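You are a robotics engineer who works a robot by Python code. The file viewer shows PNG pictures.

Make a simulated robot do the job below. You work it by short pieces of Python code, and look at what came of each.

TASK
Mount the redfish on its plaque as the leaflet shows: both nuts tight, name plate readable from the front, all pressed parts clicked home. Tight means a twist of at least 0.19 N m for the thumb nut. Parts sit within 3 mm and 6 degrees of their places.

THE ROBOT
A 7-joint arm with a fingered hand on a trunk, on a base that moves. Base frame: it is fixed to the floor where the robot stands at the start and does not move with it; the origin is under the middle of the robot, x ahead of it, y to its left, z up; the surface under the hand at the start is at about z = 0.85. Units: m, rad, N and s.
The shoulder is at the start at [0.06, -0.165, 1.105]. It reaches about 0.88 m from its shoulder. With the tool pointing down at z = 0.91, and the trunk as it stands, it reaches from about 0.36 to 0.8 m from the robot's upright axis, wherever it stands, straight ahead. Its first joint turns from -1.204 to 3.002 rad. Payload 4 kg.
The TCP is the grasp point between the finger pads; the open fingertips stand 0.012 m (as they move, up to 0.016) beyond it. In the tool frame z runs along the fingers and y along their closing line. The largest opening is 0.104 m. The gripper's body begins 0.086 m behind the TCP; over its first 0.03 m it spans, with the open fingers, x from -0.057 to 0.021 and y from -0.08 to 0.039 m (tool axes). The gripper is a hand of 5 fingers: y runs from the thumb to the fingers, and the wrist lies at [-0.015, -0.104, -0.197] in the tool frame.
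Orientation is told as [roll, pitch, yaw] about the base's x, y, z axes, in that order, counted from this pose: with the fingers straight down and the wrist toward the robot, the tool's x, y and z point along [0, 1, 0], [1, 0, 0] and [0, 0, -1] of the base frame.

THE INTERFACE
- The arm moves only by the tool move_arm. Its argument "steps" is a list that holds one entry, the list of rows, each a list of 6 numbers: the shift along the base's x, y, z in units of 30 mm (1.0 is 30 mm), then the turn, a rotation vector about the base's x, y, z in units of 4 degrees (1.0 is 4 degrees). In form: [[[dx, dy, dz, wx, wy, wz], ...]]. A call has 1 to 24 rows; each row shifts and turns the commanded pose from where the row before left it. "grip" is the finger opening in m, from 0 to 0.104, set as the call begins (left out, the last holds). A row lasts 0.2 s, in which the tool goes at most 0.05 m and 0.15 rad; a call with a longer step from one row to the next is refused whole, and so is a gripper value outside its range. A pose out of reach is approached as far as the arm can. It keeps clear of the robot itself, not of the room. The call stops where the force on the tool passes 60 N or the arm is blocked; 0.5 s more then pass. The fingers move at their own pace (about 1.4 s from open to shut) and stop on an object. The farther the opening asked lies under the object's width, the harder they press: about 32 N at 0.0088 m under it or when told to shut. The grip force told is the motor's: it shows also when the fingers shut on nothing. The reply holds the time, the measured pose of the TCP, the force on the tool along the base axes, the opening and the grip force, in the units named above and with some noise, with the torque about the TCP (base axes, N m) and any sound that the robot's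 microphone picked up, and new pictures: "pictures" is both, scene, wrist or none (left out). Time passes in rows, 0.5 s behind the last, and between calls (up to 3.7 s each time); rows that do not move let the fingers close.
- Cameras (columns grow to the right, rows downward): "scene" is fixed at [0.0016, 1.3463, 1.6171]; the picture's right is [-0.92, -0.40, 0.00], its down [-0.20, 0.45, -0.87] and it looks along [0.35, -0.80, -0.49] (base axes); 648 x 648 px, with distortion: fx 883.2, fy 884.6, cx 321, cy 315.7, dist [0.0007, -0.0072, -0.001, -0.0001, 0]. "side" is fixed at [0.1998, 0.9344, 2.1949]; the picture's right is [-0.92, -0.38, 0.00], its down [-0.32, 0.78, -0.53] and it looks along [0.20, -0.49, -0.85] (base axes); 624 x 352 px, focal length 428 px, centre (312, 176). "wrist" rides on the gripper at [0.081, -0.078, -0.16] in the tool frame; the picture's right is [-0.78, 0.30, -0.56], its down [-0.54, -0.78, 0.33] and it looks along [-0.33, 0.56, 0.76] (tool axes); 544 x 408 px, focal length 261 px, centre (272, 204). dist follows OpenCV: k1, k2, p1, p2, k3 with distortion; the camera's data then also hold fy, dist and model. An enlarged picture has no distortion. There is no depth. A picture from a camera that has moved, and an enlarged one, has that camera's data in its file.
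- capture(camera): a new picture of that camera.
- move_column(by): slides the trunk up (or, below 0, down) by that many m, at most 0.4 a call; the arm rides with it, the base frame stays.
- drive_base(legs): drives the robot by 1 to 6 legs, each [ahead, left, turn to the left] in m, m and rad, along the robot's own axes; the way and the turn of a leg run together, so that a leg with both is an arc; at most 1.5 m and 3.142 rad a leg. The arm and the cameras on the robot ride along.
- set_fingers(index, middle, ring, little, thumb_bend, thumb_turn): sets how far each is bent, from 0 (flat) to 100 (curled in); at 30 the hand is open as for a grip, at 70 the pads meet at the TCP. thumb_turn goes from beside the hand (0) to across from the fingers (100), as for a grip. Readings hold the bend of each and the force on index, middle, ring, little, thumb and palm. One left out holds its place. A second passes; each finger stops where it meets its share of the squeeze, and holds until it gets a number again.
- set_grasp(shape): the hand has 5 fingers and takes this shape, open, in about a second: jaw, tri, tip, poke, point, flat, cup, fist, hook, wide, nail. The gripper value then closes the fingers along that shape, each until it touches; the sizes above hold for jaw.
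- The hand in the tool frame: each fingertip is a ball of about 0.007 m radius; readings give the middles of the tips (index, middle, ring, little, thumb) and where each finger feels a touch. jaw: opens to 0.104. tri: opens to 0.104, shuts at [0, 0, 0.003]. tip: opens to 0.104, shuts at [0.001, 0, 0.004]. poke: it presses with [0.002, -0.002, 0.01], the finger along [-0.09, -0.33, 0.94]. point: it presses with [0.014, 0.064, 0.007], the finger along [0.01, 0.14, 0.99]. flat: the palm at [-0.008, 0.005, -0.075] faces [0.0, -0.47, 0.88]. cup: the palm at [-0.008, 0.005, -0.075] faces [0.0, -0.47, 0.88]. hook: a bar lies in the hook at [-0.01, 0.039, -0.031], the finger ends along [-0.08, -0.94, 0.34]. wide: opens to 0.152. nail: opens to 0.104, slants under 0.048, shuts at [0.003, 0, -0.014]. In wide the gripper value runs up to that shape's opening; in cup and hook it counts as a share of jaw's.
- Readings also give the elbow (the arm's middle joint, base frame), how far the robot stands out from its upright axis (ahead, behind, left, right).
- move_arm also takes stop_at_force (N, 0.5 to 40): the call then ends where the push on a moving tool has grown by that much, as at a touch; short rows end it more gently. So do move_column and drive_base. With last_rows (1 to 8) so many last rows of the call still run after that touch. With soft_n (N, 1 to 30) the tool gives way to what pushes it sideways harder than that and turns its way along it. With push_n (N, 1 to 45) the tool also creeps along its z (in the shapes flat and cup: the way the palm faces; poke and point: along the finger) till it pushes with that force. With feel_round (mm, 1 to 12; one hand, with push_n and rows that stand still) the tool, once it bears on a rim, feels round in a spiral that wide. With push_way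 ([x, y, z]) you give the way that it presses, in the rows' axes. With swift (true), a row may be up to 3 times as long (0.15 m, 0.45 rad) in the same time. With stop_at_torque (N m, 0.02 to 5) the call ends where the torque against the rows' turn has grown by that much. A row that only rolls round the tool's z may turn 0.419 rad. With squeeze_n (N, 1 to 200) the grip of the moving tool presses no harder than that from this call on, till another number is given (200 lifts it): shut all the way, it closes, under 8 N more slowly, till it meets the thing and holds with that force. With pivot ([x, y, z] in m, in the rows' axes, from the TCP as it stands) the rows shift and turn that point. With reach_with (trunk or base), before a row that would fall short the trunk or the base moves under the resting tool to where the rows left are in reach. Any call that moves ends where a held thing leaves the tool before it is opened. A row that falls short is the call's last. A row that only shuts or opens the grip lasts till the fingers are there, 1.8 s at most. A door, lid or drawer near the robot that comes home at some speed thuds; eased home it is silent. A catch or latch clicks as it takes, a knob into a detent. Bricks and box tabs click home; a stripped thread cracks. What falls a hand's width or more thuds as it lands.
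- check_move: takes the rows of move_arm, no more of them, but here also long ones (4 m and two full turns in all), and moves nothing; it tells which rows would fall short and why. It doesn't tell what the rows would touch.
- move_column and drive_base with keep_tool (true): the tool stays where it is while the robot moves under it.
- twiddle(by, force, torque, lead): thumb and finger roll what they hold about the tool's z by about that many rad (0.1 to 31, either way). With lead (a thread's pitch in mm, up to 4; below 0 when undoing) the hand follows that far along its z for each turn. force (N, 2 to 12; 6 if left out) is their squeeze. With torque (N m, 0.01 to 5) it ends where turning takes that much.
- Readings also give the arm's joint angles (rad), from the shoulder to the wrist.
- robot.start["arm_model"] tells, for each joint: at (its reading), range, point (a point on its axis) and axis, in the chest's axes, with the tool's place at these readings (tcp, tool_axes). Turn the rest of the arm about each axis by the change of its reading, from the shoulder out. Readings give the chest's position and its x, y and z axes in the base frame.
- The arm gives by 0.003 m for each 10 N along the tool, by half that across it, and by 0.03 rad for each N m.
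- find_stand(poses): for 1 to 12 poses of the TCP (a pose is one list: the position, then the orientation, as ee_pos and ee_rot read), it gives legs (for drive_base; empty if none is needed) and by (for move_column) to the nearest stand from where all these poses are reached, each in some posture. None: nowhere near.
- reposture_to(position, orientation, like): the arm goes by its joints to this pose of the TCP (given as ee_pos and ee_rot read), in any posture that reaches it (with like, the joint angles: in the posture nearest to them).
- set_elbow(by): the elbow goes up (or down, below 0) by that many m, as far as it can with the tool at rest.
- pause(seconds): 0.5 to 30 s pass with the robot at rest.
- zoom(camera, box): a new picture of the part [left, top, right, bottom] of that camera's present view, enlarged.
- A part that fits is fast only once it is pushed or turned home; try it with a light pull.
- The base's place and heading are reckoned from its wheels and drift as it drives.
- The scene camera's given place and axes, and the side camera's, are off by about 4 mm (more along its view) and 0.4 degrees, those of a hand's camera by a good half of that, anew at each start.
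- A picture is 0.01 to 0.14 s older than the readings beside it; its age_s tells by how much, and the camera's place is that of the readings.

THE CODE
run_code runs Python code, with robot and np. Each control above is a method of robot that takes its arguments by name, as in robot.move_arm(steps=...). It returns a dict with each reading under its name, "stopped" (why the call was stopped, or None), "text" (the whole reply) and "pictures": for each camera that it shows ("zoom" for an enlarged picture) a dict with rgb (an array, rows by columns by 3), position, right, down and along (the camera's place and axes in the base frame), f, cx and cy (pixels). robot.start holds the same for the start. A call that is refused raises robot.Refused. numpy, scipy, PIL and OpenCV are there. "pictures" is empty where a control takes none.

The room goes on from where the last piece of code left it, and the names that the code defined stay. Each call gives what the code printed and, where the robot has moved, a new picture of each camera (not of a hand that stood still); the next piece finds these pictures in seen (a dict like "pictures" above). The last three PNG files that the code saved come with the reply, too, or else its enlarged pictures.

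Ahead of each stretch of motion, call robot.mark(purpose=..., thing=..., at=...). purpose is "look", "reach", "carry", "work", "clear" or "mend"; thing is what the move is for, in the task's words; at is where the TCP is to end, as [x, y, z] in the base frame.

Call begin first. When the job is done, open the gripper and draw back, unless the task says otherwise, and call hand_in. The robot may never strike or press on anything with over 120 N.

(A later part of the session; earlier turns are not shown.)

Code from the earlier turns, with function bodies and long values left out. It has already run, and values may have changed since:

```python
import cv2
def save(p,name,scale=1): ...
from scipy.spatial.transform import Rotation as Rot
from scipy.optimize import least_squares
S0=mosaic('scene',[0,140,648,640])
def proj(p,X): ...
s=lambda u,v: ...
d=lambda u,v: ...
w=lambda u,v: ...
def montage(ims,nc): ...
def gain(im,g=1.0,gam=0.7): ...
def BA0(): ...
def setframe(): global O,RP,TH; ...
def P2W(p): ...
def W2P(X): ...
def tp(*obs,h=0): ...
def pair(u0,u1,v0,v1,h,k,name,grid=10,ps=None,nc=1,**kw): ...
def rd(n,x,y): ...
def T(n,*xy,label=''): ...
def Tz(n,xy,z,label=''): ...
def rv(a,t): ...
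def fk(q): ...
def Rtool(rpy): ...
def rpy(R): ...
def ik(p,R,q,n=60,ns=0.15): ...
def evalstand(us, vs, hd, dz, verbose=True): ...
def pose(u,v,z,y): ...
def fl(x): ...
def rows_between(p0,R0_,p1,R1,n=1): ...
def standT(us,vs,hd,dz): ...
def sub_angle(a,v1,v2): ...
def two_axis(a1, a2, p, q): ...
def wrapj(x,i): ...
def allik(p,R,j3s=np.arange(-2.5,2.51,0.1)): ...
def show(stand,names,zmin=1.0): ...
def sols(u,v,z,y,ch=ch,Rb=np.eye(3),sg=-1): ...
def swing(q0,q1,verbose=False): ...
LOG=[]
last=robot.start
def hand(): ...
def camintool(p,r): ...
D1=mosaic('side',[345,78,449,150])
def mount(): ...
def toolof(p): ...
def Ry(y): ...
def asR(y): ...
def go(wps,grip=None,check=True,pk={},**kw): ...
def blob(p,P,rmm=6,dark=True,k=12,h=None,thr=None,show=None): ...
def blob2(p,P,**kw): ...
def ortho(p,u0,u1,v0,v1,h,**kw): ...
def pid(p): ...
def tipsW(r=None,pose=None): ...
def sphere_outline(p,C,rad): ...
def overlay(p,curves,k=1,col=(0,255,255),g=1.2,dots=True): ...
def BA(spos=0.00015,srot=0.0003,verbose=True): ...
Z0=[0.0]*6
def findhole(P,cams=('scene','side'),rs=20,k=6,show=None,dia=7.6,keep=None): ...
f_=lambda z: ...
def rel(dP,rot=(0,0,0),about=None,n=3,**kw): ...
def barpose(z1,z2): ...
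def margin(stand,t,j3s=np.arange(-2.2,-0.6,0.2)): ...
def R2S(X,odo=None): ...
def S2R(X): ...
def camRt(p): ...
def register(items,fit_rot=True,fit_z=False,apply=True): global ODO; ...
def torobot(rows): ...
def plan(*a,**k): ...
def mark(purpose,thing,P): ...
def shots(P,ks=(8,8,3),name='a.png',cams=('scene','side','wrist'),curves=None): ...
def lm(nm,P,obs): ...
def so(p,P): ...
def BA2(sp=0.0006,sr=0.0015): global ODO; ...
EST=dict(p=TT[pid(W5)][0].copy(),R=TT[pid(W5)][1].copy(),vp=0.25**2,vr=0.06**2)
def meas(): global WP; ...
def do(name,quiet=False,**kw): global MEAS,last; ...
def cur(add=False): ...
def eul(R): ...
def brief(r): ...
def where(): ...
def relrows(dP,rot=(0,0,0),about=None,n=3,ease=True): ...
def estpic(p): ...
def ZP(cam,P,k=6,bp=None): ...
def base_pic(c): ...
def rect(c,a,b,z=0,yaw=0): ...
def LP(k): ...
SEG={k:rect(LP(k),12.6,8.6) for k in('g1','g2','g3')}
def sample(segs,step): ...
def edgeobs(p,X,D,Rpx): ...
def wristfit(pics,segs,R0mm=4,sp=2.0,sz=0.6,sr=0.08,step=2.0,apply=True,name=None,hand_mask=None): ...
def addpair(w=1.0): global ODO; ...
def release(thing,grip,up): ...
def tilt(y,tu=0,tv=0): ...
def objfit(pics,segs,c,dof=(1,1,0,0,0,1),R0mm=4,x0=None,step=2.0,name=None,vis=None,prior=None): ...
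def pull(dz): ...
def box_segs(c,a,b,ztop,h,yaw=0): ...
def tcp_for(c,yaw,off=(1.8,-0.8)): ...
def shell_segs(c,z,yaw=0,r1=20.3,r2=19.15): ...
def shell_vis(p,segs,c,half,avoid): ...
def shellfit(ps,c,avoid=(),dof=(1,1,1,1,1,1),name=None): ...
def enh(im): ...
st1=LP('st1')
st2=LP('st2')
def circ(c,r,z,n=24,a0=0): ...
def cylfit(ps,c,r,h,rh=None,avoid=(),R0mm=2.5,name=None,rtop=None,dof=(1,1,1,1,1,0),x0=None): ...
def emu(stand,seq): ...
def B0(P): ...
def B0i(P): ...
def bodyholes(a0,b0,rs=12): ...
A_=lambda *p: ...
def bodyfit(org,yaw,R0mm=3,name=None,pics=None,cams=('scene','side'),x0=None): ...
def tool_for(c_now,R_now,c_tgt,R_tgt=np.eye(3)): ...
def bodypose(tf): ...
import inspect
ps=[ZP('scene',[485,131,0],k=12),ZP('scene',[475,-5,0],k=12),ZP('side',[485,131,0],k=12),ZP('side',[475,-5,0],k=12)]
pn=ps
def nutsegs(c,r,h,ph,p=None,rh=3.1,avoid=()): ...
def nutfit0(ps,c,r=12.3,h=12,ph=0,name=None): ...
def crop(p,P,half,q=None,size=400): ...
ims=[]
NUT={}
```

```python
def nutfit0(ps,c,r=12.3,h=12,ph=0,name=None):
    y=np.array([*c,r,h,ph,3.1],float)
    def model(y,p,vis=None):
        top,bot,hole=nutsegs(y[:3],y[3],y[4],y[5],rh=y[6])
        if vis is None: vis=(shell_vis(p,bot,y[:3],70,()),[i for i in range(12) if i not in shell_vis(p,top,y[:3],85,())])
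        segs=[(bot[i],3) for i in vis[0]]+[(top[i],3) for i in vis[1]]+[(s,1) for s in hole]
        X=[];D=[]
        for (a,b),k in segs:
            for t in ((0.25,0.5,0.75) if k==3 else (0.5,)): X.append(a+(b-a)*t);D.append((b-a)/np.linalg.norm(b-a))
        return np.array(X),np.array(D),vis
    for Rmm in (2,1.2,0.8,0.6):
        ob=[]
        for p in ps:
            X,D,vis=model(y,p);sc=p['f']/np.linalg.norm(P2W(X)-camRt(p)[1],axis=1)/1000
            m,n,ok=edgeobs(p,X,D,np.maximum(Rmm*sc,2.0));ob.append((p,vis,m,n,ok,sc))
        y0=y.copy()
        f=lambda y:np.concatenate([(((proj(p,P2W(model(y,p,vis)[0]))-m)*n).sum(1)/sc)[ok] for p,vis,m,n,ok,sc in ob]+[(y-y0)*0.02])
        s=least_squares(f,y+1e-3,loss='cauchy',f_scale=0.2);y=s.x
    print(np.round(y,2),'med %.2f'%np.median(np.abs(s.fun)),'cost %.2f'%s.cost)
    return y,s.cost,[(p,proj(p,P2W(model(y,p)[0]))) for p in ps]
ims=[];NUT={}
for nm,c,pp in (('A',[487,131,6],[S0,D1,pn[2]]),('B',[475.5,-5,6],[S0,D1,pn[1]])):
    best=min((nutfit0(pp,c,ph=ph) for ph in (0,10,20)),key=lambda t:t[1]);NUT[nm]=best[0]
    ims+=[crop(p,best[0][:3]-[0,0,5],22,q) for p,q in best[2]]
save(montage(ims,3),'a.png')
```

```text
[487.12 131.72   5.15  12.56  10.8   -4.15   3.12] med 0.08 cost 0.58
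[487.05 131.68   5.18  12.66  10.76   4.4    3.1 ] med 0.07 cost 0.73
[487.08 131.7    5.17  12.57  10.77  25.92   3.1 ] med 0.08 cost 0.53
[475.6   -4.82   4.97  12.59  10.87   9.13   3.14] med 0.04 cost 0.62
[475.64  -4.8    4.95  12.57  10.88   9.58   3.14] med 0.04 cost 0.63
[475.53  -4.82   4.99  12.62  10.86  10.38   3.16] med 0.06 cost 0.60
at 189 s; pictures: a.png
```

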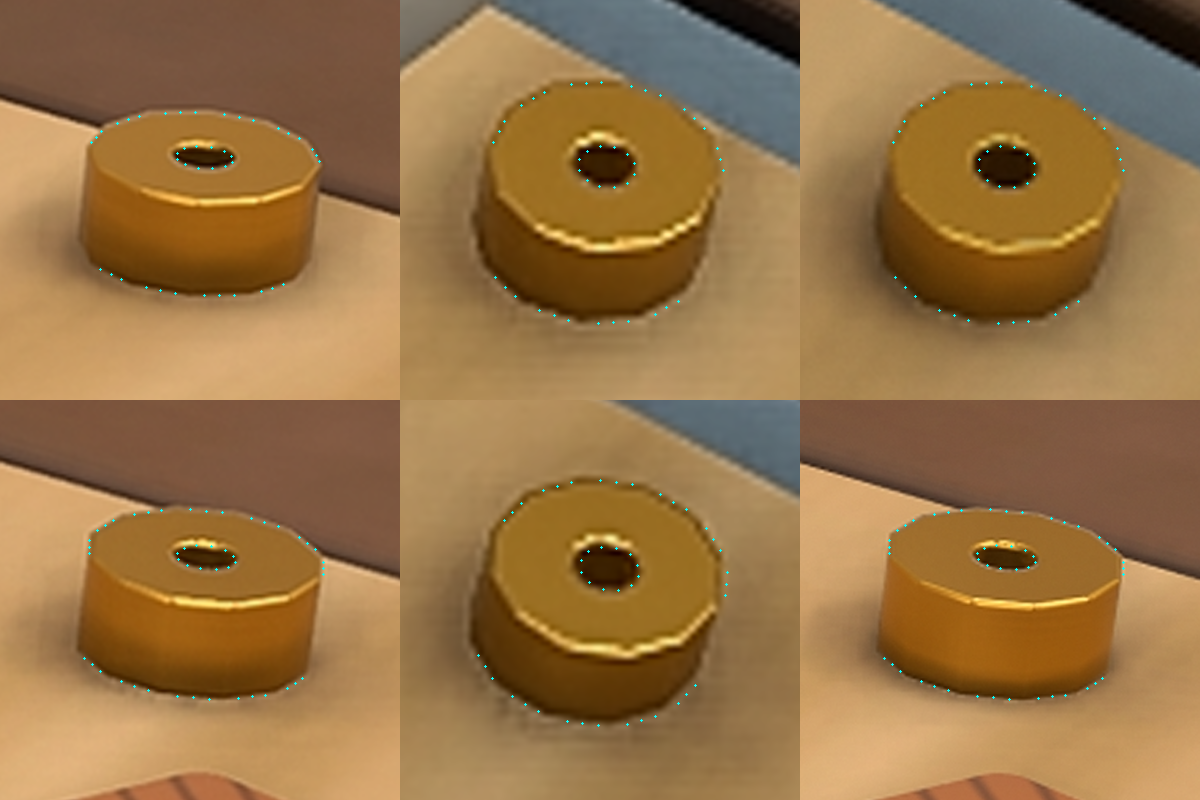

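```python
p=ZP('scene',st1-[0,0,6],k=30);p2=ZP('wrist',st1-[0,0,6],k=10)
q=[proj(p,P2W([st1[0]+3*np.cos(a),st1[1]+3*np.sin(a),z])) for a in [np.radians(-60)] for z in np.arange(39,53,1.0)]
im=overlay(p,[np.array(q)],g=1.0);save(montage([im,overlay(p2,[],g=1.2)],2),'a.png')
for n,kw,r in LOG[-45:]:
    print(n,{k:(v if k!='steps' else len(v[0])) for k,v in kw.items()},'|',r.get('time'),[k for k in r][:0],np.round(W2P(R2S(np.array(r['ee_pos']))),1), r.get('gripper_width'))
print(list(LOG[-1][2].keys()))
```

```text
move_arm {'steps': 19, 'grip': 0.038} | None [] [-428.1   86.4   23.8] 0.038
move_arm {'steps': 9, 'stop_at_force': 2.5} | None [] [-421.5   86.7  -12.7] 0.038
move_arm {'steps': 2, 'grip': 0.0, 'squeeze_n': 9, 'push_n': 2} | None [] [-423.1   84.5  -12.5] 0.0246
move_arm {'steps': 19} | None [] [   5.4 -115.7    7.9] 0.0224
move_arm {'steps': 9, 'stop_at_force': 9} | None [] [   4.6 -114.4   -6.2] 0.023
move_arm {'steps': 4} | None [] [   4.6 -114.5   -5.7] 0.0226
move_arm {'steps': 1, 'grip': 0.047} | None [] [   5.5 -114.2   -5.4] 0.0475
move_arm {'steps': 16} | None [] [-390.1   27.4   16. ] 0.0475
move_arm {'steps': 7, 'stop_at_force': 2.0} | None [] [-387.6   25.6  -10.5] 0.0475
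move_arm {'steps': 2, 'grip': 0.0, 'squeeze_n': 7, 'push_n': 2.5} | None [] [-388.5   27.   -13.2] 0.0324
move_arm {'steps': 16} | None [] [-183.8 -110.5    6.2] 0.0318
move_arm {'steps': 9, 'stop_at_force': 9} | None [] [-185.6 -109.9   -5.9] 0.0321
move_arm {'steps': 4} | None [] [-186.  -110.6   -6.6] 0.0314
move_arm {'steps': 1, 'grip': 0.047} | None [] [-186.4 -108.7   -4.6] 0.0467
move_arm {'steps': 12} | None [] [-458.8   26.    14. ] 0.0471
move_arm {'steps': 6, 'stop_at_force': 2.0} | None [] [-457.3   26.9  -11.2] 0.0469
move_arm {'steps': 2, 'grip': 0.0, 'squeeze_n': 7, 'push_n': 2.5} | None [] [-457.6   27.3  -11.5] 0.0321
move_arm {'steps': 15} | None [] [-238.5  -98.5    6.3] 0.0317
move_arm {'steps': 9, 'stop_at_force': 9} | None [] [-238.9  -97.3   -6.2] 0.0318
move_arm {'steps': 4} | None [] [-239.2  -96.9   -6.5] 0.0319
move_arm {'steps': 3} | None [] [-237.9  -98.1   -5. ] 0.0308
move_arm {'steps': 5, 'grip': 0.047} | None [] [-242.2  -94.1   50.1] 0.0474
set_grasp {'shape': 'tip'} | None [] [-242.2  -94.3   49.8] 0.1019
move_arm {'steps': 10, 'grip': 0.036} | None [] [-349.2  137.    30.2] 0.0369
move_arm {'steps': 4} | None [] [-349.   134.8    6.8] 0.0369
move_arm {'steps': 1, 'grip': 0.0, 'squeeze_n': 8} | None [] [-348.8  134.7    6.9] 0.0189
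move_arm {'steps': 10} | None [] [-179.8   20.7   70.7] 0.0186
move_arm {'steps': 11, 'stop_at_force': 3.5} | None [] [-178.6   20.5   25.9] 0.0192
move_arm {'steps': 2, 'grip': 0.036} | None [] [-178.2   19.4   27.4] 0.0245
move_arm {'steps': 12} | None [] [-356.   182.3   26.4] 0.0379
move_arm {'steps': 4} | None [] [-357.8  182.4    6.2] 0.0379
move_arm {'steps': 1, 'grip': 0.0, 'squeeze_n': 8} | None [] [-357.6  182.8    6.6] 0.0223
move_arm {'steps': 18} | None [] [144.3  19.6  70.5] 0.0212
move_arm {'steps': 11, 'stop_at_force': 3.5} | None [] [139.6  18.5  27. ] 0.0212
move_arm {'steps': 1, 'grip': 0.036} | None [] [139.7  18.4  27.2] 0.0375
move_arm {'steps': 11} | None [] [ 55.3 228.6 190.4] 0.0375
set_grasp {'shape': 'wide'} | None [] [ 55.4 228.3 190.1] 0.147
drive_base {'legs': [[0.0, -0.185, 0.0]]} | None [] [238.  269.  189.2] 0.1522
move_column {'by': -0.1} | None [] [237.  267.8  90.9] 0.1522
move_arm {'steps': 8, 'grip': 0.138} | None [] [241.6 275.9 -12.5] 0.1381
move_arm {'steps': 1, 'grip': 0.0, 'squeeze_n': 30} | None [] [242.5 275.5  -9.1] 0.1023
move_arm {'steps': 6} | None [] [240.3 276.8   7.8] 0.1029
move_arm {'steps': 19} | None [] [-21.   21.5  68.5] 0.1028
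move_arm {'steps': 2, 'stop_at_force': 5} | None [] [-22.   21.   67.8] 0.1028
move_arm {'steps': 9, 'stop_at_force': 5} | None [] [-22.2  22.4  40.4] 0.1028
['stopped', 'text', 't', 'ee_pos', 'ee_rot', 'ft_force', 'moment', 'gripper_width', 'finger_force', 'shape', 'bend', 'finger forces', 'fingertips', 'touch', 'joint angles', 'elbow', "joints allow a turn about the tool's z of", 'trunk travel left (down, up)', 'robot x, y, heading', 'stands out', 'chest position', 'chest axes', 'stopped in row 9']
at 189 s; pictures: a.png
```

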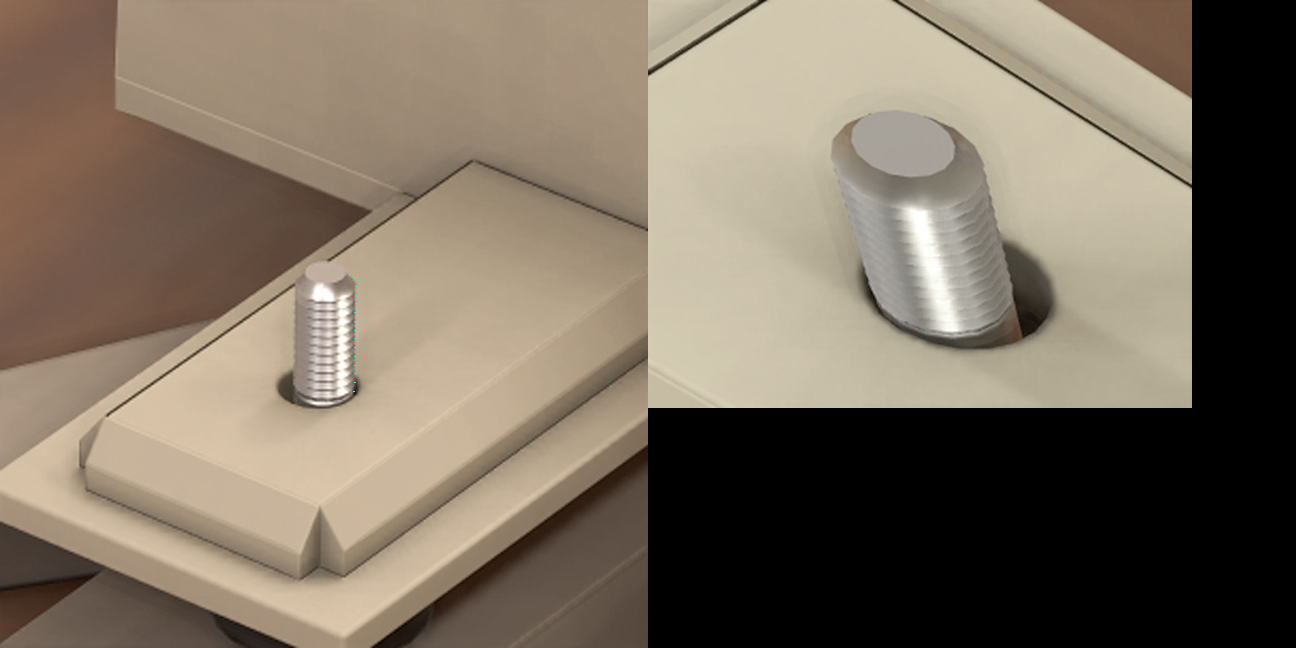

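```python
g=cv2.cvtColor(p['rgb'],cv2.COLOR_RGB2GRAY).astype(np.float32)
t=W2P(camRt(p)[1])[:2]-st1[:2];a0=np.arctan2(t[1],t[0])
zs=np.arange(39.5,50,0.02);prof=0
for da in np.radians([-30,-20,-10,0,10,20,30]):
    q=proj(p,P2W(np.stack([np.full_like(zs,st1[0]+3*np.cos(a0+da)),np.full_like(zs,st1[1]+3*np.sin(a0+da)),zs],1)))
    prof=prof+cv2.remap(g,q[:,0].astype(np.float32)[None],q[:,1].astype(np.float32)[None],cv2.INTER_LINEAR)[0]
prof-=np.polyval(np.polyfit(zs,prof,2),zs)
pp=np.arange(0.6,2.2,0.01);A=[abs((prof*np.hanning(len(zs))*np.exp(2j*np.pi*zs/x)).sum()) for x in pp];print('pitch',pp[np.argmax(A)])
for n,kw,r in LOG[-22:-10]:
    print(n,kw.get('grip'),np.round(np.array(r['fingertips'])*1000,1)[[0,4]].tolist(),r['touch'],r['gripper_width'],r['finger forces'])
print(last["joints allow a turn about the tool's z of"])
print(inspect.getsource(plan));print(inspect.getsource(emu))
```

```text
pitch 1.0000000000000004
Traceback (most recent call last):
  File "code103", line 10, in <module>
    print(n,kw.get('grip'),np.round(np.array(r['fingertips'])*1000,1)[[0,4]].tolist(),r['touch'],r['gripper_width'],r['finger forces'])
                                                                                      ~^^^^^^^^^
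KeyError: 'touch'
at 189 s; pictures: none, as the robot has not moved
```

```python
for n,kw,r in LOG[-22:-10]:
    print(n,kw.get('grip'),np.round(np.array(r['fingertips'])*1000,1)[[0,4]].tolist(),r.get('touch'),r['gripper_width'],r['finger forces'])
print(last["joints allow a turn about the tool's z of"])
print(SEG.keys(),LP('TR1'),LP('TR2'))
```

```text
move_arm 0.036 [[0.2, 24.8, 4.3], [0.0, -24.4, 3.0]] None 0.0369 [0.1, 0.0, 0.0, 0.0, 0.0, 0.0]
move_arm None [[0.2, 24.8, 4.3], [0.0, -24.4, 3.0]] None 0.0369 [0.1, 0.1, 0.0, 0.0, 0.0, 0.0]
move_arm 0.0 [[0.8, 16.6, 3.8], [0.5, -15.2, 3.0]] [[-0.0001, 0.0111, 0.004], None, None, None, [-0.0006, -0.0086, 0.0033]] 0.0189 [6.3, 0.0, 0.0, 0.1, 6.3, 0.0]
move_arm None [[-0.8, 16.2, 2.6], [0.5, -15.2, 3.0]] [[0.0001, 0.0114, 0.0026], None, None, None, [0.0012, -0.0085, 0.003]] 0.0186 [6.3, 0.0, 0.0, 0.0, 6.4, 0.1]
move_arm None [[-0.8, 16.2, 2.6], [0.5, -15.2, 3.0]] [[-0.0002, 0.0107, 0.003], None, None, None, [0.0007, -0.0082, 0.0036]] 0.0192 [6.5, 0.1, 0.0, 0.1, 7.3, 0.0]
move_arm 0.036 [[-0.5, 18.8, 3.1], [0.2, -17.9, 3.4]] None 0.0245 [0.0, 0.1, 0.1, 0.0, 0.0, 0.0]
move_arm None [[0.0, 24.9, 4.1], [0.2, -25.4, 3.0]] None 0.0379 [0.0, 0.1, 0.0, 0.0, 0.1, 0.0]
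move_arm None [[0.0, 24.9, 4.1], [0.2, -25.4, 3.0]] None 0.0379 [0.0, 0.0, 0.0, 0.0, 0.0, 0.0]
move_arm 0.0 [[-0.5, 16.7, 3.1], [-0.2, -16.1, 3.5]] [[0.0001, 0.0119, 0.0033], None, None, None, [-0.0012, -0.0102, 0.0026]] 0.0223 [3.3, 0.1, 0.1, 0.0, 3.3, 0.1]
move_arm None [[1.4, 17.1, 3.8], [0.8, -14.8, 2.8]] [[-0.0012, 0.0118, 0.0037], None, None, None, [-0.0013, -0.01, 0.003]] 0.0212 [2.6, 0.0, 0.0, 0.0, 2.5, 0.1]
move_arm None [[1.1, 16.7, 2.9], [0.3, -16.2, 3.2]] [[-0.0009, 0.0117, 0.0042], None, None, None, [-0.002, -0.0097, 0.0025]] 0.0212 [2.4, 0.0, 0.0, 0.0, 2.6, 0.1]
move_arm 0.036 [[0.2, 25.1, 3.8], [-0.3, -25.7, 2.9]] None 0.0375 [0.0, 0.0, 0.1, 0.0, 0.0, 0.0]
[1.396, -4.363]
dict_keys(['g1', 'g2', 'g3', 'h1', 'h2', 'slot', 'plaque', 'trayL', 'trayL0', 'np', 'tslot']) [314.8356 188.0722  -6.1327] [510.9852 183.3598  -6.0845]
at 189 s; pictures: none, as the robot has not moved
```

```python
c=NUT['B'];yawB=25.0
release('body',0.138,60)
P=W2P(EST['p']);t=tcp_for(c,yawB,off=(0.3,0.6))
mark('reach','thumb nut',[t[0],t[1],7.4])
r=go([(P[0],P[1],108,1.0),(400,-2,108,20),(t[0],t[1],42,yawB)],pk=dict(rad=[35,60]))
r=do('set_grasp',shape='tip');where();hand()
h1,h2,x,tfB=bodyfit([st1[0],st1[1],28],0.0,R0mm=2.5)
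print('off',h1-st1,h2-st2)
```

```text
t=191.2 P=[-21.7  23.   40.5] yaw,tU,tV=[ 1.11 -0.65  1.56] F=[ 0.7 -0.   0.4] M=[-0.01  0.01 -0.01] w=138.2 ff=0.1 stop=None
   > mean force: [-0.17, -0.07, -0.53]
17 rows
t=195.6 P=[477.   -3.9  42.1] yaw,tU,tV=[25.    0.16 -0.1 ] F=[-0.6  0.2 -0.9] M=[0.   0.04 0.01] w=137.8 ff=0.1 stop=None
t=196.5 P=[477.1  -3.6  42.1] yaw,tU,tV=[24.97  0.17 -0.16] F=[ 0.3 -0.7  0.3] M=[0.   0.03 0.03] w=97.4 ff=0.1 stop=None
bend [30.0, 90.0, 93.0, 93.0, 35.0, 97.0] forces [0.0, 0.1, 0.0, 0.0, 0.0, 0.1] 
tips [[-0.1, 58.2, 2.8], [-9.9, -3.2, -42.0], [-24.6, -7.5, -52.2], [-36.7, -9.0, -55.4], [2.3, -60.0, 0.9]] 
q [1.346, 1.861, -1.881, 1.56, 2.271, -0.557, -1.0] elbow [-0.0895, -0.2249, 1.2685] chest [-0.0643, 0.2654, 1.2594]
objfit [ 0.2   0.58 -0.07 -0.16  0.01  0.11] ['scene n=498 inl=483 med=0.09', 'scene n=268 inl=258 med=0.11', 'side n=492 inl=364 med=0.16', 'side n=273 inl=199 med=0.15']
bottom of holes [-178.05   20.42   27.95] [143.15  21.04  27.9 ] yaw 0.11
off [  0.1993   0.2689 -24.3834] [  0.0128   0.8244 -24.4292]
at 197 s; pictures: scene, wrist, side, 724_zoom.png, 725_zoom.png, 726_zoom.png
```

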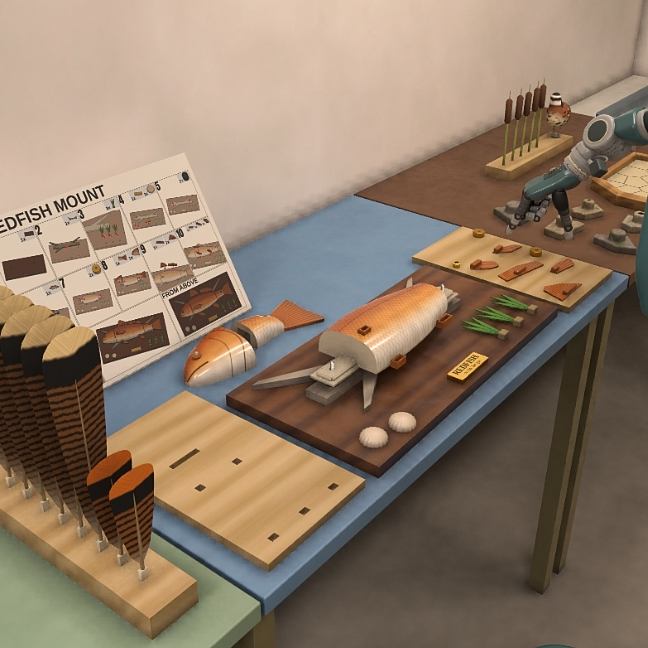

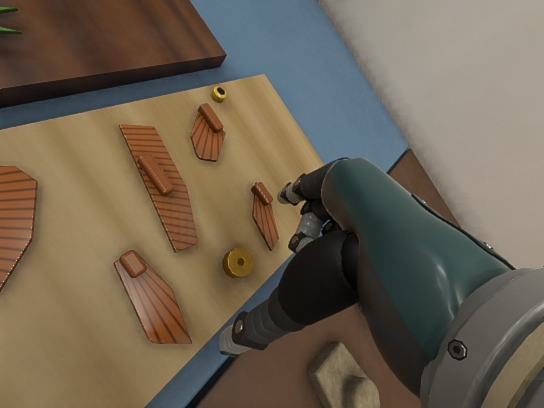

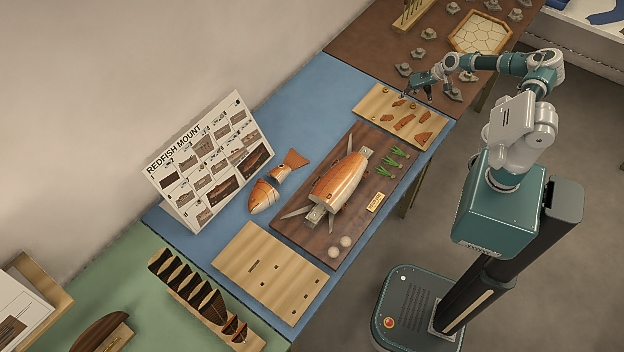

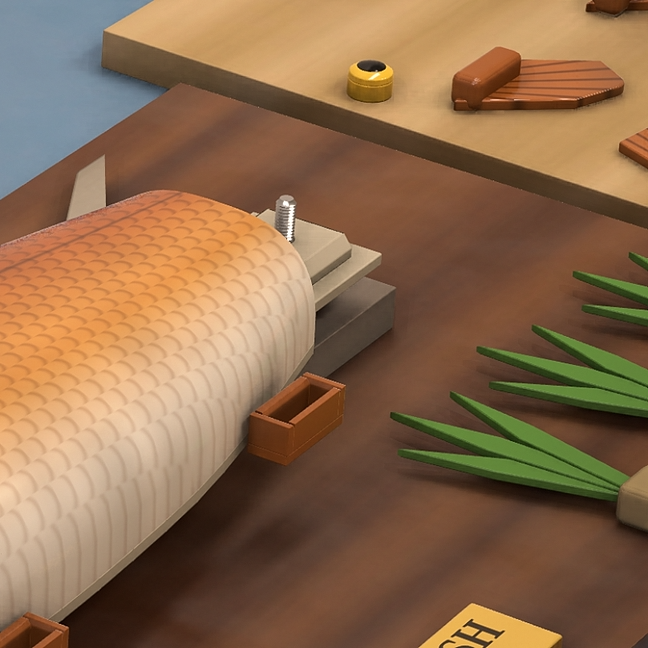

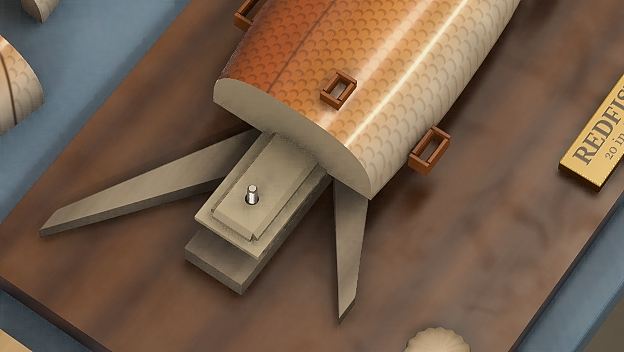

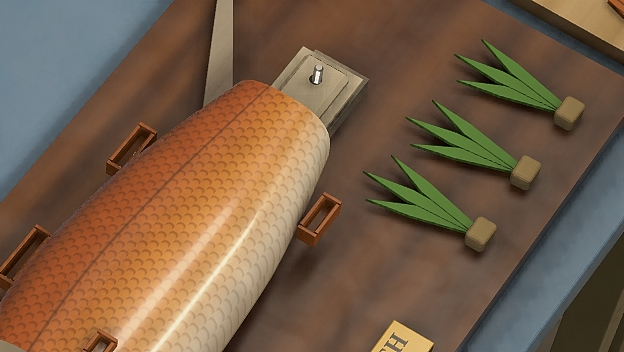

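```python
a,b=LP('TR1'),LP('TR2');e=(b-a)/np.linalg.norm(b-a);nrm=np.array([e[1],-e[0],0])
trR=[(a+e*5,b-e*5),(a+nrm*5,a+nrm*320),(b+nrm*5,b+nrm*320)]
PT=[ZP('scene',P,k=6) for P in([350,110,0],[470,110,0],[370,-60,0],[460,-60,0])]+[ZP('side',P,k=6) for P in ([400,110,0],[400,-10,0],[400,-100,0])]
x,tf=objfit(PT,trR,[410,30,-6.1],dof=(1,1,1,0,0,1),R0mm=2,name='b.png')
SEG['trayR']=[(tf(s[0]),tf(s[1])) for s in trR]
def nutmodel(y,p,avoid=()):
    top,bot,hole=nutsegs(y[:3],y[3],y[4],y[5],rh=y[6])
    return [bot[i] for i in shell_vis(p,bot,y[:3],65,avoid)]+[top[i] for i in range(12) if i not in shell_vis(p,top,y[:3],85,())]+hole
PW=[ZP('wrist',P,k=k) for P,k in(([475,-5,0],4),([330,120,0],3),([380,-20,0],3),([440,-70,0],3),([440,60,0],4),([350,-120,0],3))]
x=wristfit(PW,[SEG['plaque'][2],SEG['plaque'][3]]+SEG['trayR'][:2]+nutmodel(NUT['B'],PW[0]),R0mm=4,step=1.0,name='a.png');addpair()
```

```text
objfit [-0.28  0.05  0.06  0.    0.    0.02] ['scene n=118 inl=117 med=0.00', 'scene n=109 inl=107 med=0.00', 'scene n=74 inl=73 med=0.00', 'scene n=61 inl=60 med=0.00', 'side n=145 inl=142 med=0.00', 'side n=149 inl=146 med=0.00', 'side n=71 inl=71 med=0.00']
wristfit d= [-0.71 -0.64  0.01  0.02 -0.04  0.01] n=231 inl=224 med=0.09 mm
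tool [476.43  -4.27  42.12] [24.98  0.19 -0.2 ]
odo turn -0.242 dz 0.01 res [[-0.2, -0.2, -0.0], [0.2, 0.2, 0.0]]
at 197 s; pictures: a.png
```

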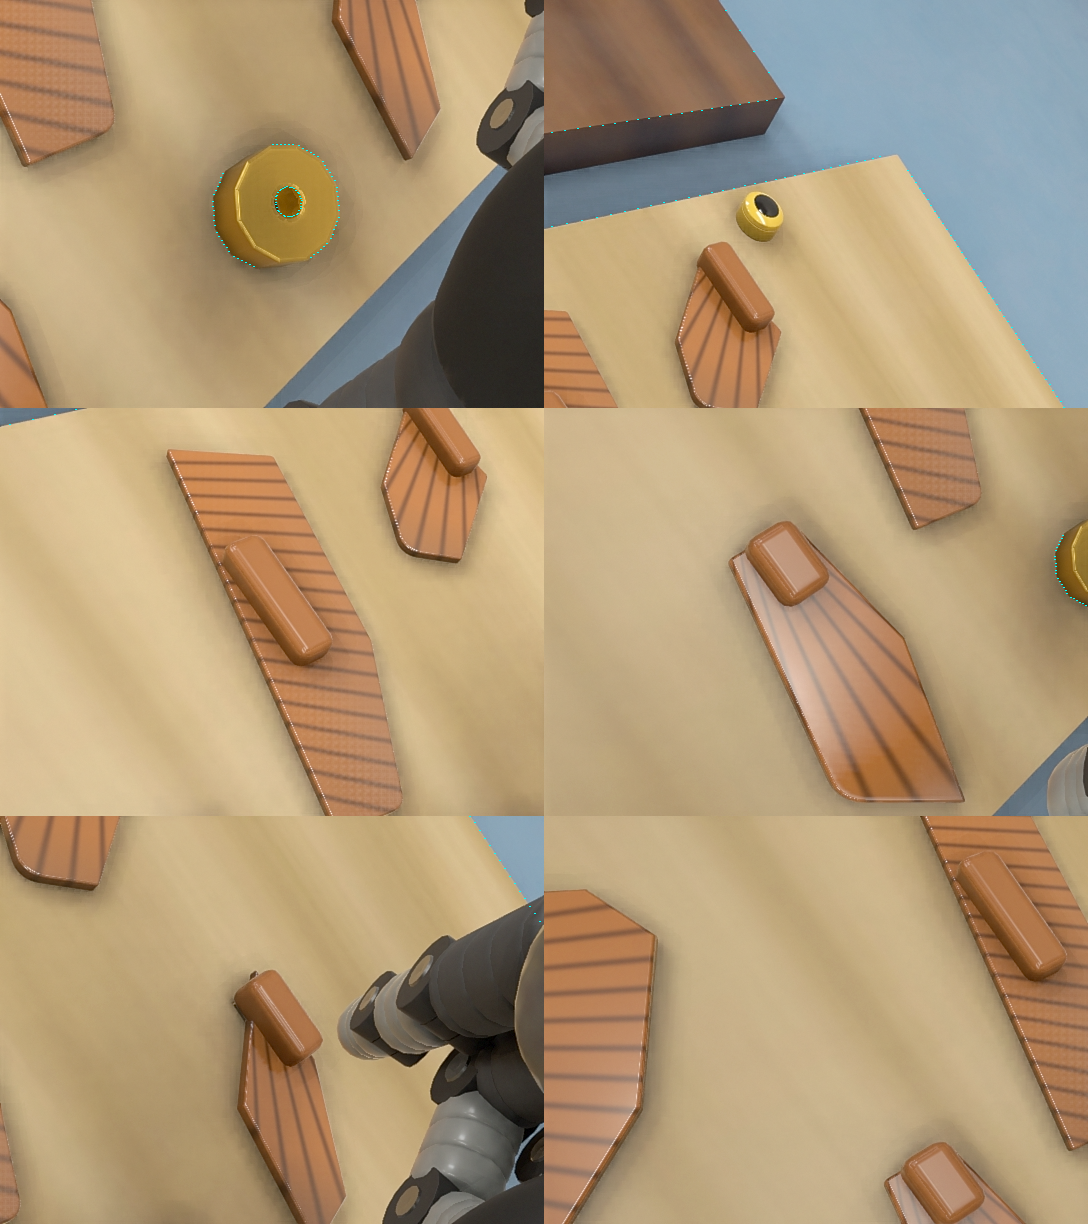

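```python
t=tcp_for(NUT['B'],yawB,off=(0.2,0.3))
P=W2P(EST['p']);d=np.array([t[0],t[1],7.1])-P;e_=eul(EST['R']);print(d,e_)
w_=np.array([0.04,0.1,0.15,0.18,0.2,0.18,0.11,0.04])
Rr=Rot.from_matrix(RP.T@asR(yawB)@EST['R'].T@RP).as_rotvec()
rows=torobot([np.concatenate([RP@d/30*x,RP@Rr/np.radians(4)*x]) for x in w_])
r=do('move_arm',steps=[rows],grip=0.037);where()
if r['ft_force'][2]<4:
    r=do('move_arm',steps=[[Z0]],grip=0.0,squeeze_n=9);hand()
ps=shots([475.6,-4.8,4],ks=(12,12,3))
```

```text
[ -0.5938  -0.743  -35.0218] [24.9809  0.1891 -0.1974]
t=198.6 P=[475.6  -5.6   7. ] yaw,tU,tV=[24.94 -0.01  0.12] F=[ 0.1  0.8 -0.2] M=[ 0.    0.   -0.02] w=36.7 ff=0.1 stop=None
t=199.9 P=[475.4  -6.    6.9] yaw,tU,tV=[24.92 -0.02  0.16] F=[-0.1 -0.2  0.3] M=[0.01 0.03 0.  ] w=22.2 ff=3.8 stop=None
   > mean force: [0.04, -0.04, 0.43]
   > touch: [[-0.0013, 0.0122, 0.0043], -, -, -, [-0.0021, -0.0133, 0.0037]]
bend [62.0, 94.0, 96.0, 97.0, 61.0, 100.0] forces [5.0, 0.0, 0.1, 0.0, 4.9, 0.0] 
tips [[1.4, 16.9, 3.6], [-9.4, -4.0, -48.7], [-24.9, -6.5, -57.6], [-36.4, -7.6, -63.7], [0.2, -17.9, 3.0]] 
q [1.398, 1.81, -2.03, 1.51, 2.398, -0.49, -1.129] elbow [-0.0732, -0.2282, 1.2581] chest [-0.0642, 0.2654, 1.2593]
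at 200 s; pictures: scene, wrist, side, a.png
```

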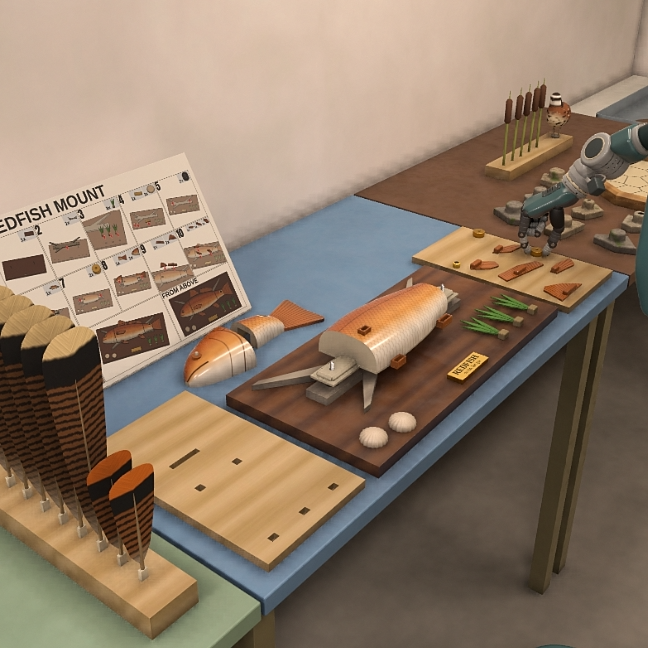

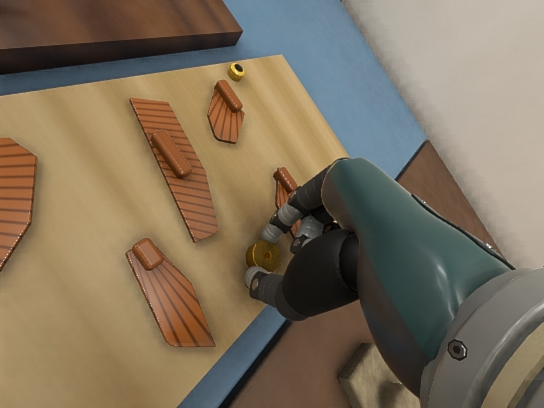

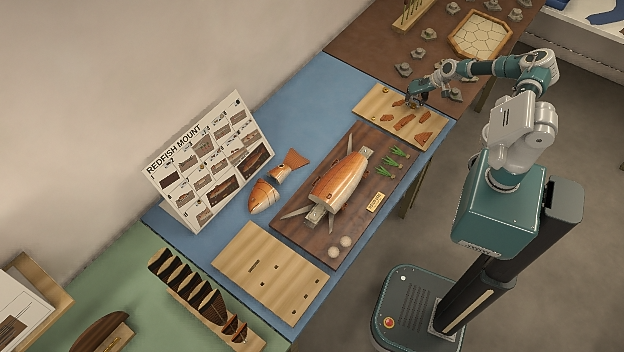

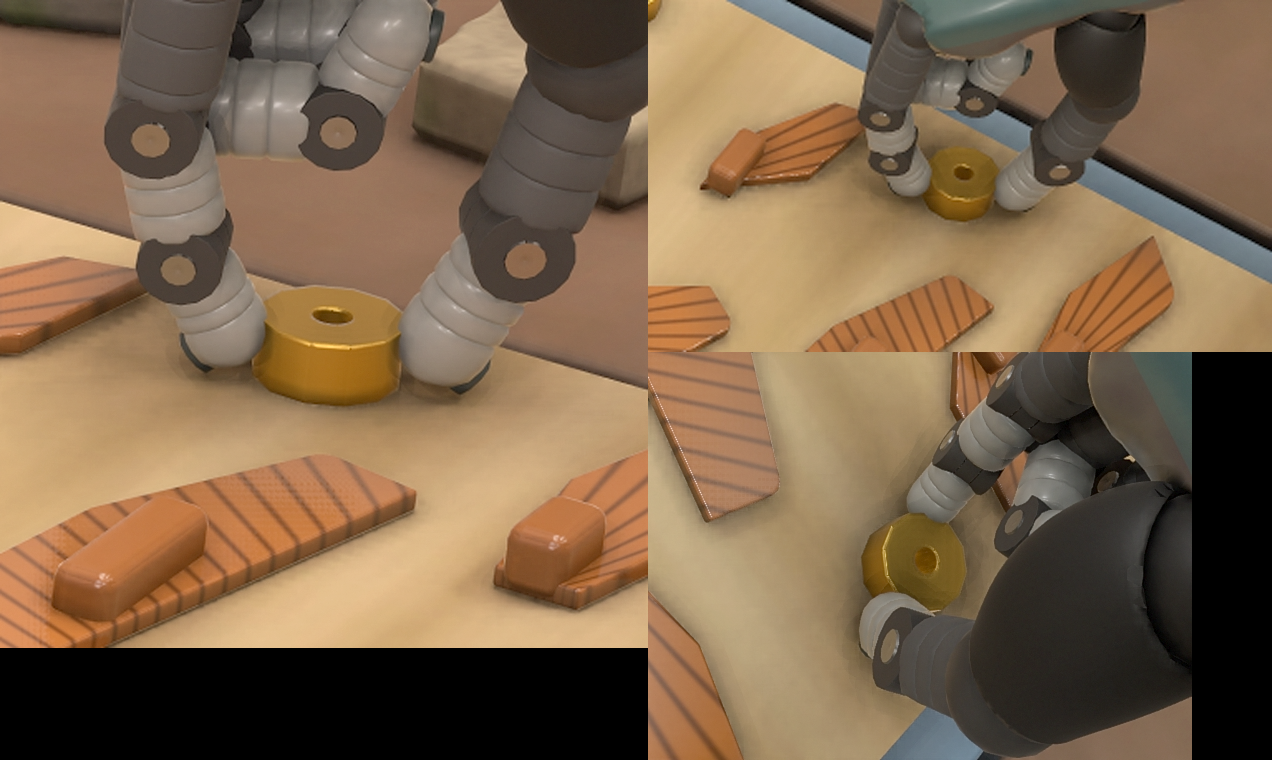

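```python
def nutfit(ps,c,ph,avoid,R0mm=2.5,name=None,dof=(1,1,1,1,1,1),x0=None):
    c=np.array(c,float);r,h=12.58,10.85
    top,bot,hole=nutsegs(c,r,h,ph,rh=3.12);m=top+bot+hole;vis=[]
    for p in ps:
        near=shell_vis(p,top,c,85,());t=W2P(camRt(p)[1])[:2]-c[:2]
        allv=shell_vis(p,top,c,181,avoid)
        vis.append([i for i in allv if i not in near]+[12+i for i in shell_vis(p,bot,c,70,avoid)]+list(range(24,36)))
    x,tf=objfit(ps,m,c,dof=dof,R0mm=R0mm,vis=vis,step=0.7,name=name,prior=[5,5,5,6,6,10],x0=x0)
    print('top',np.round(tf(c),2),'bottom',np.round(tf(c-[0,0,h]),2));return x,tf(c),tf(c-[0,0,h])
x,top,bot=nutfit(ps,NUT['B'][:3],NUT['B'][5],avoid=(115,-65))
P=W2P(EST['p']);offN=top-P;print('nut top - tcp',offN)
tgt=st2+[0,0,4+10.85]-offN
mark('carry','thumb nut',st2+[0,0,10.85-1.5]-offN)
r=go([(P[0]-3,P[1],60,yawB),(200,18,82,yawB),(tgt[0],tgt[1],tgt[2],yawB)],pk=dict(rad=[35,30]));hand()
c=W2P(EST['p'])+offN
ps=[ZP(cm,c-[0,0,8],k=k) for cm,k in (('scene',14),('side',14),('wrist',4))]
x,top,bot=nutfit(ps,c,NUT['B'][5],avoid=(115,-65),name='b.png');print('off',bot-st2)
```

```text
objfit [ 1.54 -0.59 -0.2   0.31 -0.38 -1.7 ] ['scene n=125 inl=105 med=0.07', 'side n=126 inl=103 med=0.15', 'wrist n=102 inl=48 med=0.33']
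top [477.07  -5.42   4.79] bottom [477.14  -5.36  -6.06]
nut top - tcp [ 1.652   0.549  -2.1352]
13 rows
   (large innovation 3.4 mm)
t=203.1 P=[138.9  21.5  69. ] yaw,tU,tV=[24.89 -0.04  0.15] F=[-1.2  0.4  0.3] M=[ 0.01 -0.01 -0.01] w=20.9 ff=3.7 stop=None
   > touch: [[-0.0007, 0.0119, 0.004], -, -, -, [-0.0017, -0.0115, 0.0034]]
bend [62.0, 98.0, 100.0, 100.0, 62.0, 100.0] forces [3.1, 0.0, 0.0, 0.1, 2.9, 0.0] 
tips [[1.4, 16.9, 3.6], [-7.5, -2.8, -54.5], [-25.6, -6.9, -62.2], [-36.9, -6.9, -68.2], [0.2, -17.9, 3.0]] 
q [1.072, 1.442, -1.48, 2.238, 0.756, -0.813, 0.885] elbow [0.0474, -0.2295, 1.2283] chest [-0.0638, 0.267, 1.2596]
objfit [ 0.18 -0.38  1.44 -0.04  0.24 -0.25] ['scene n=125 inl=107 med=0.11', 'side n=126 inl=98 med=0.15', 'wrist n=105 inl=87 med=0.09']
top [140.68  21.68  68.3 ] bottom [140.64  21.68  57.45]
off [-2.4989  1.4572  5.114 ]
at 203 s; pictures: scene, wrist, side, b.png
```

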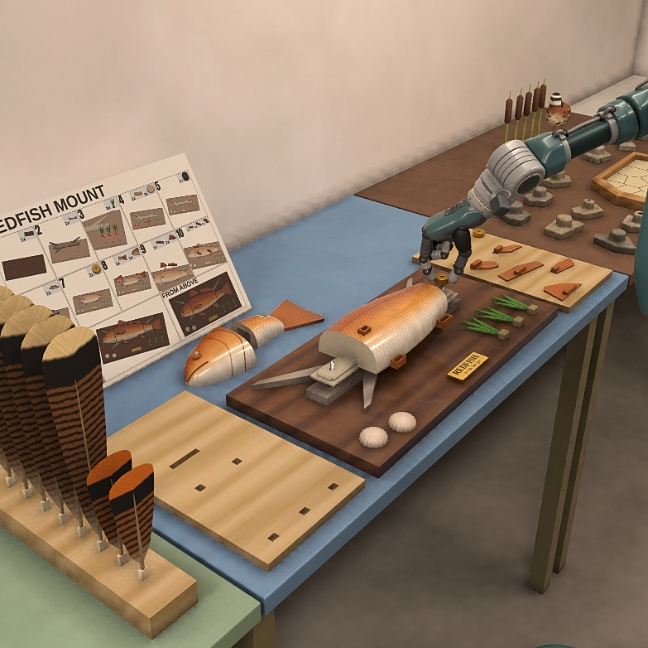

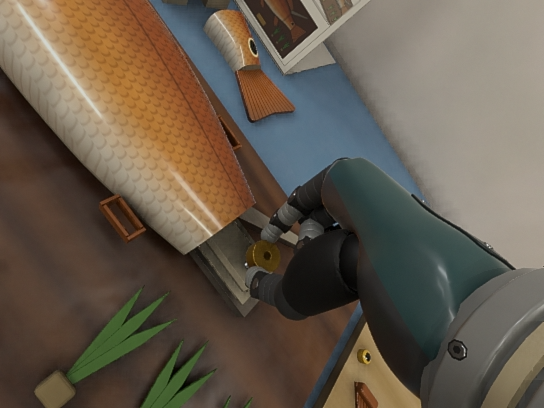

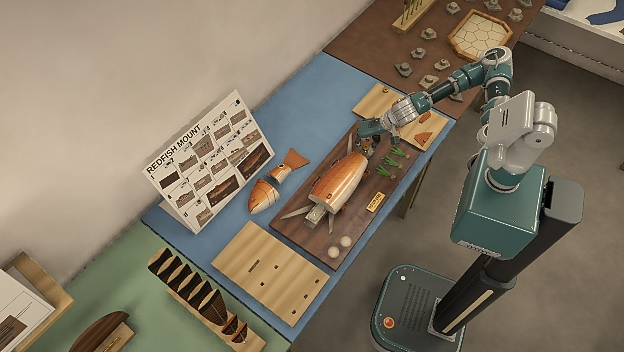

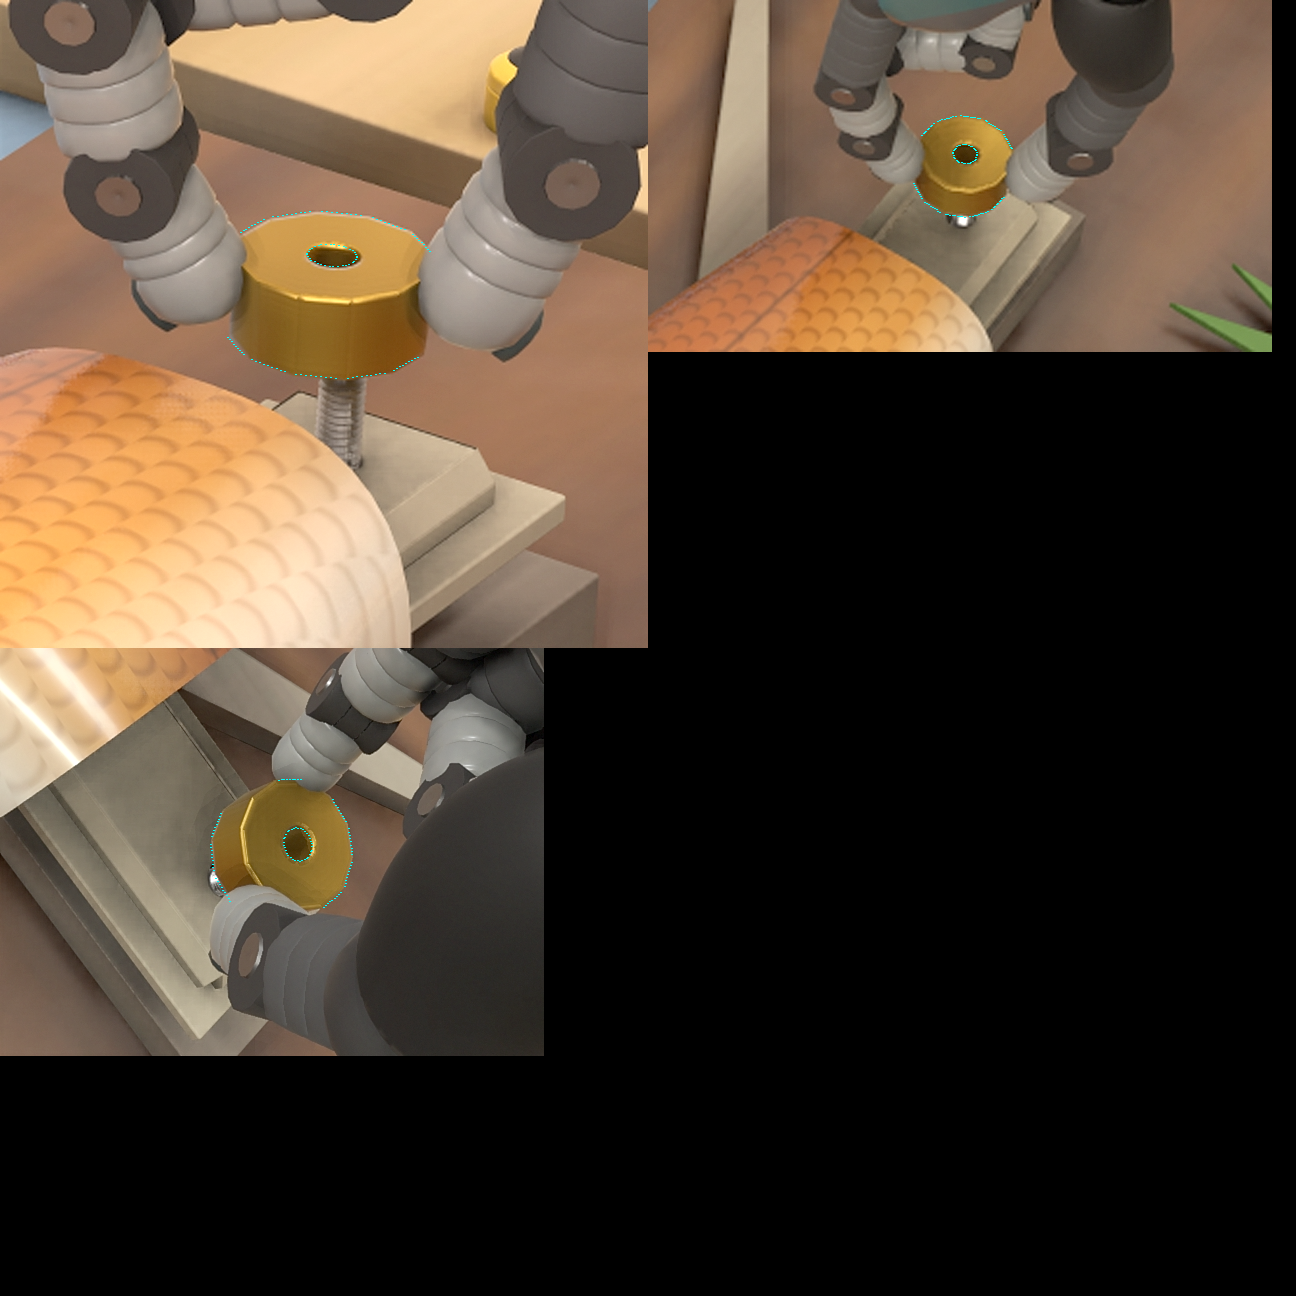

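```python
x,top,bot=nutfit(ps[:2],c,NUT['B'][5],avoid=(115,-65),x0=x);print('off',bot-st2)
d=st2+[0,0,1.5]-bot
r=do('move_arm',steps=[relrows(d,n=2)]);where()
c=top+d
ps=[ZP(cm,c-[0,0,8],k=k) for cm,k in (('scene',14),('side',14))]
x,top,bot=nutfit(ps,c,NUT['B'][5],avoid=(115,-65),name='b.png');print('off',bot-st2)
```

```text
objfit [ 0.73 -0.38  1.18 -0.28 -0.13 -0.6 ] ['scene n=125 inl=117 med=0.04', 'side n=126 inl=111 med=0.13']
top [141.23  21.69  68.03] bottom [141.26  21.63  57.18]
off [-1.8785  1.4114  4.85  ]
t=203.7 P=[140.6  19.6  65.8] yaw,tU,tV=[24.88 -0.07  0.18] F=[ 0.1 -0.4  0.1] M=[-0.02 -0.01  0.01] w=20.9 ff=4.5 stop=None
   > touch: [[-0.0007, 0.0114, 0.0046], -, -, -, [-0.0007, -0.0131, 0.003]]
objfit [-0.86 -1.5  -0.61 -0.25  0.27 -1.77] ['scene n=124 inl=116 med=0.05', 'side n=126 inl=110 med=0.13']
top [142.25  18.77  64.08] bottom [142.2   18.72  53.23]
off [-0.9366 -1.4982  0.8938]
at 204 s; pictures: scene, wrist, side, b.png
```

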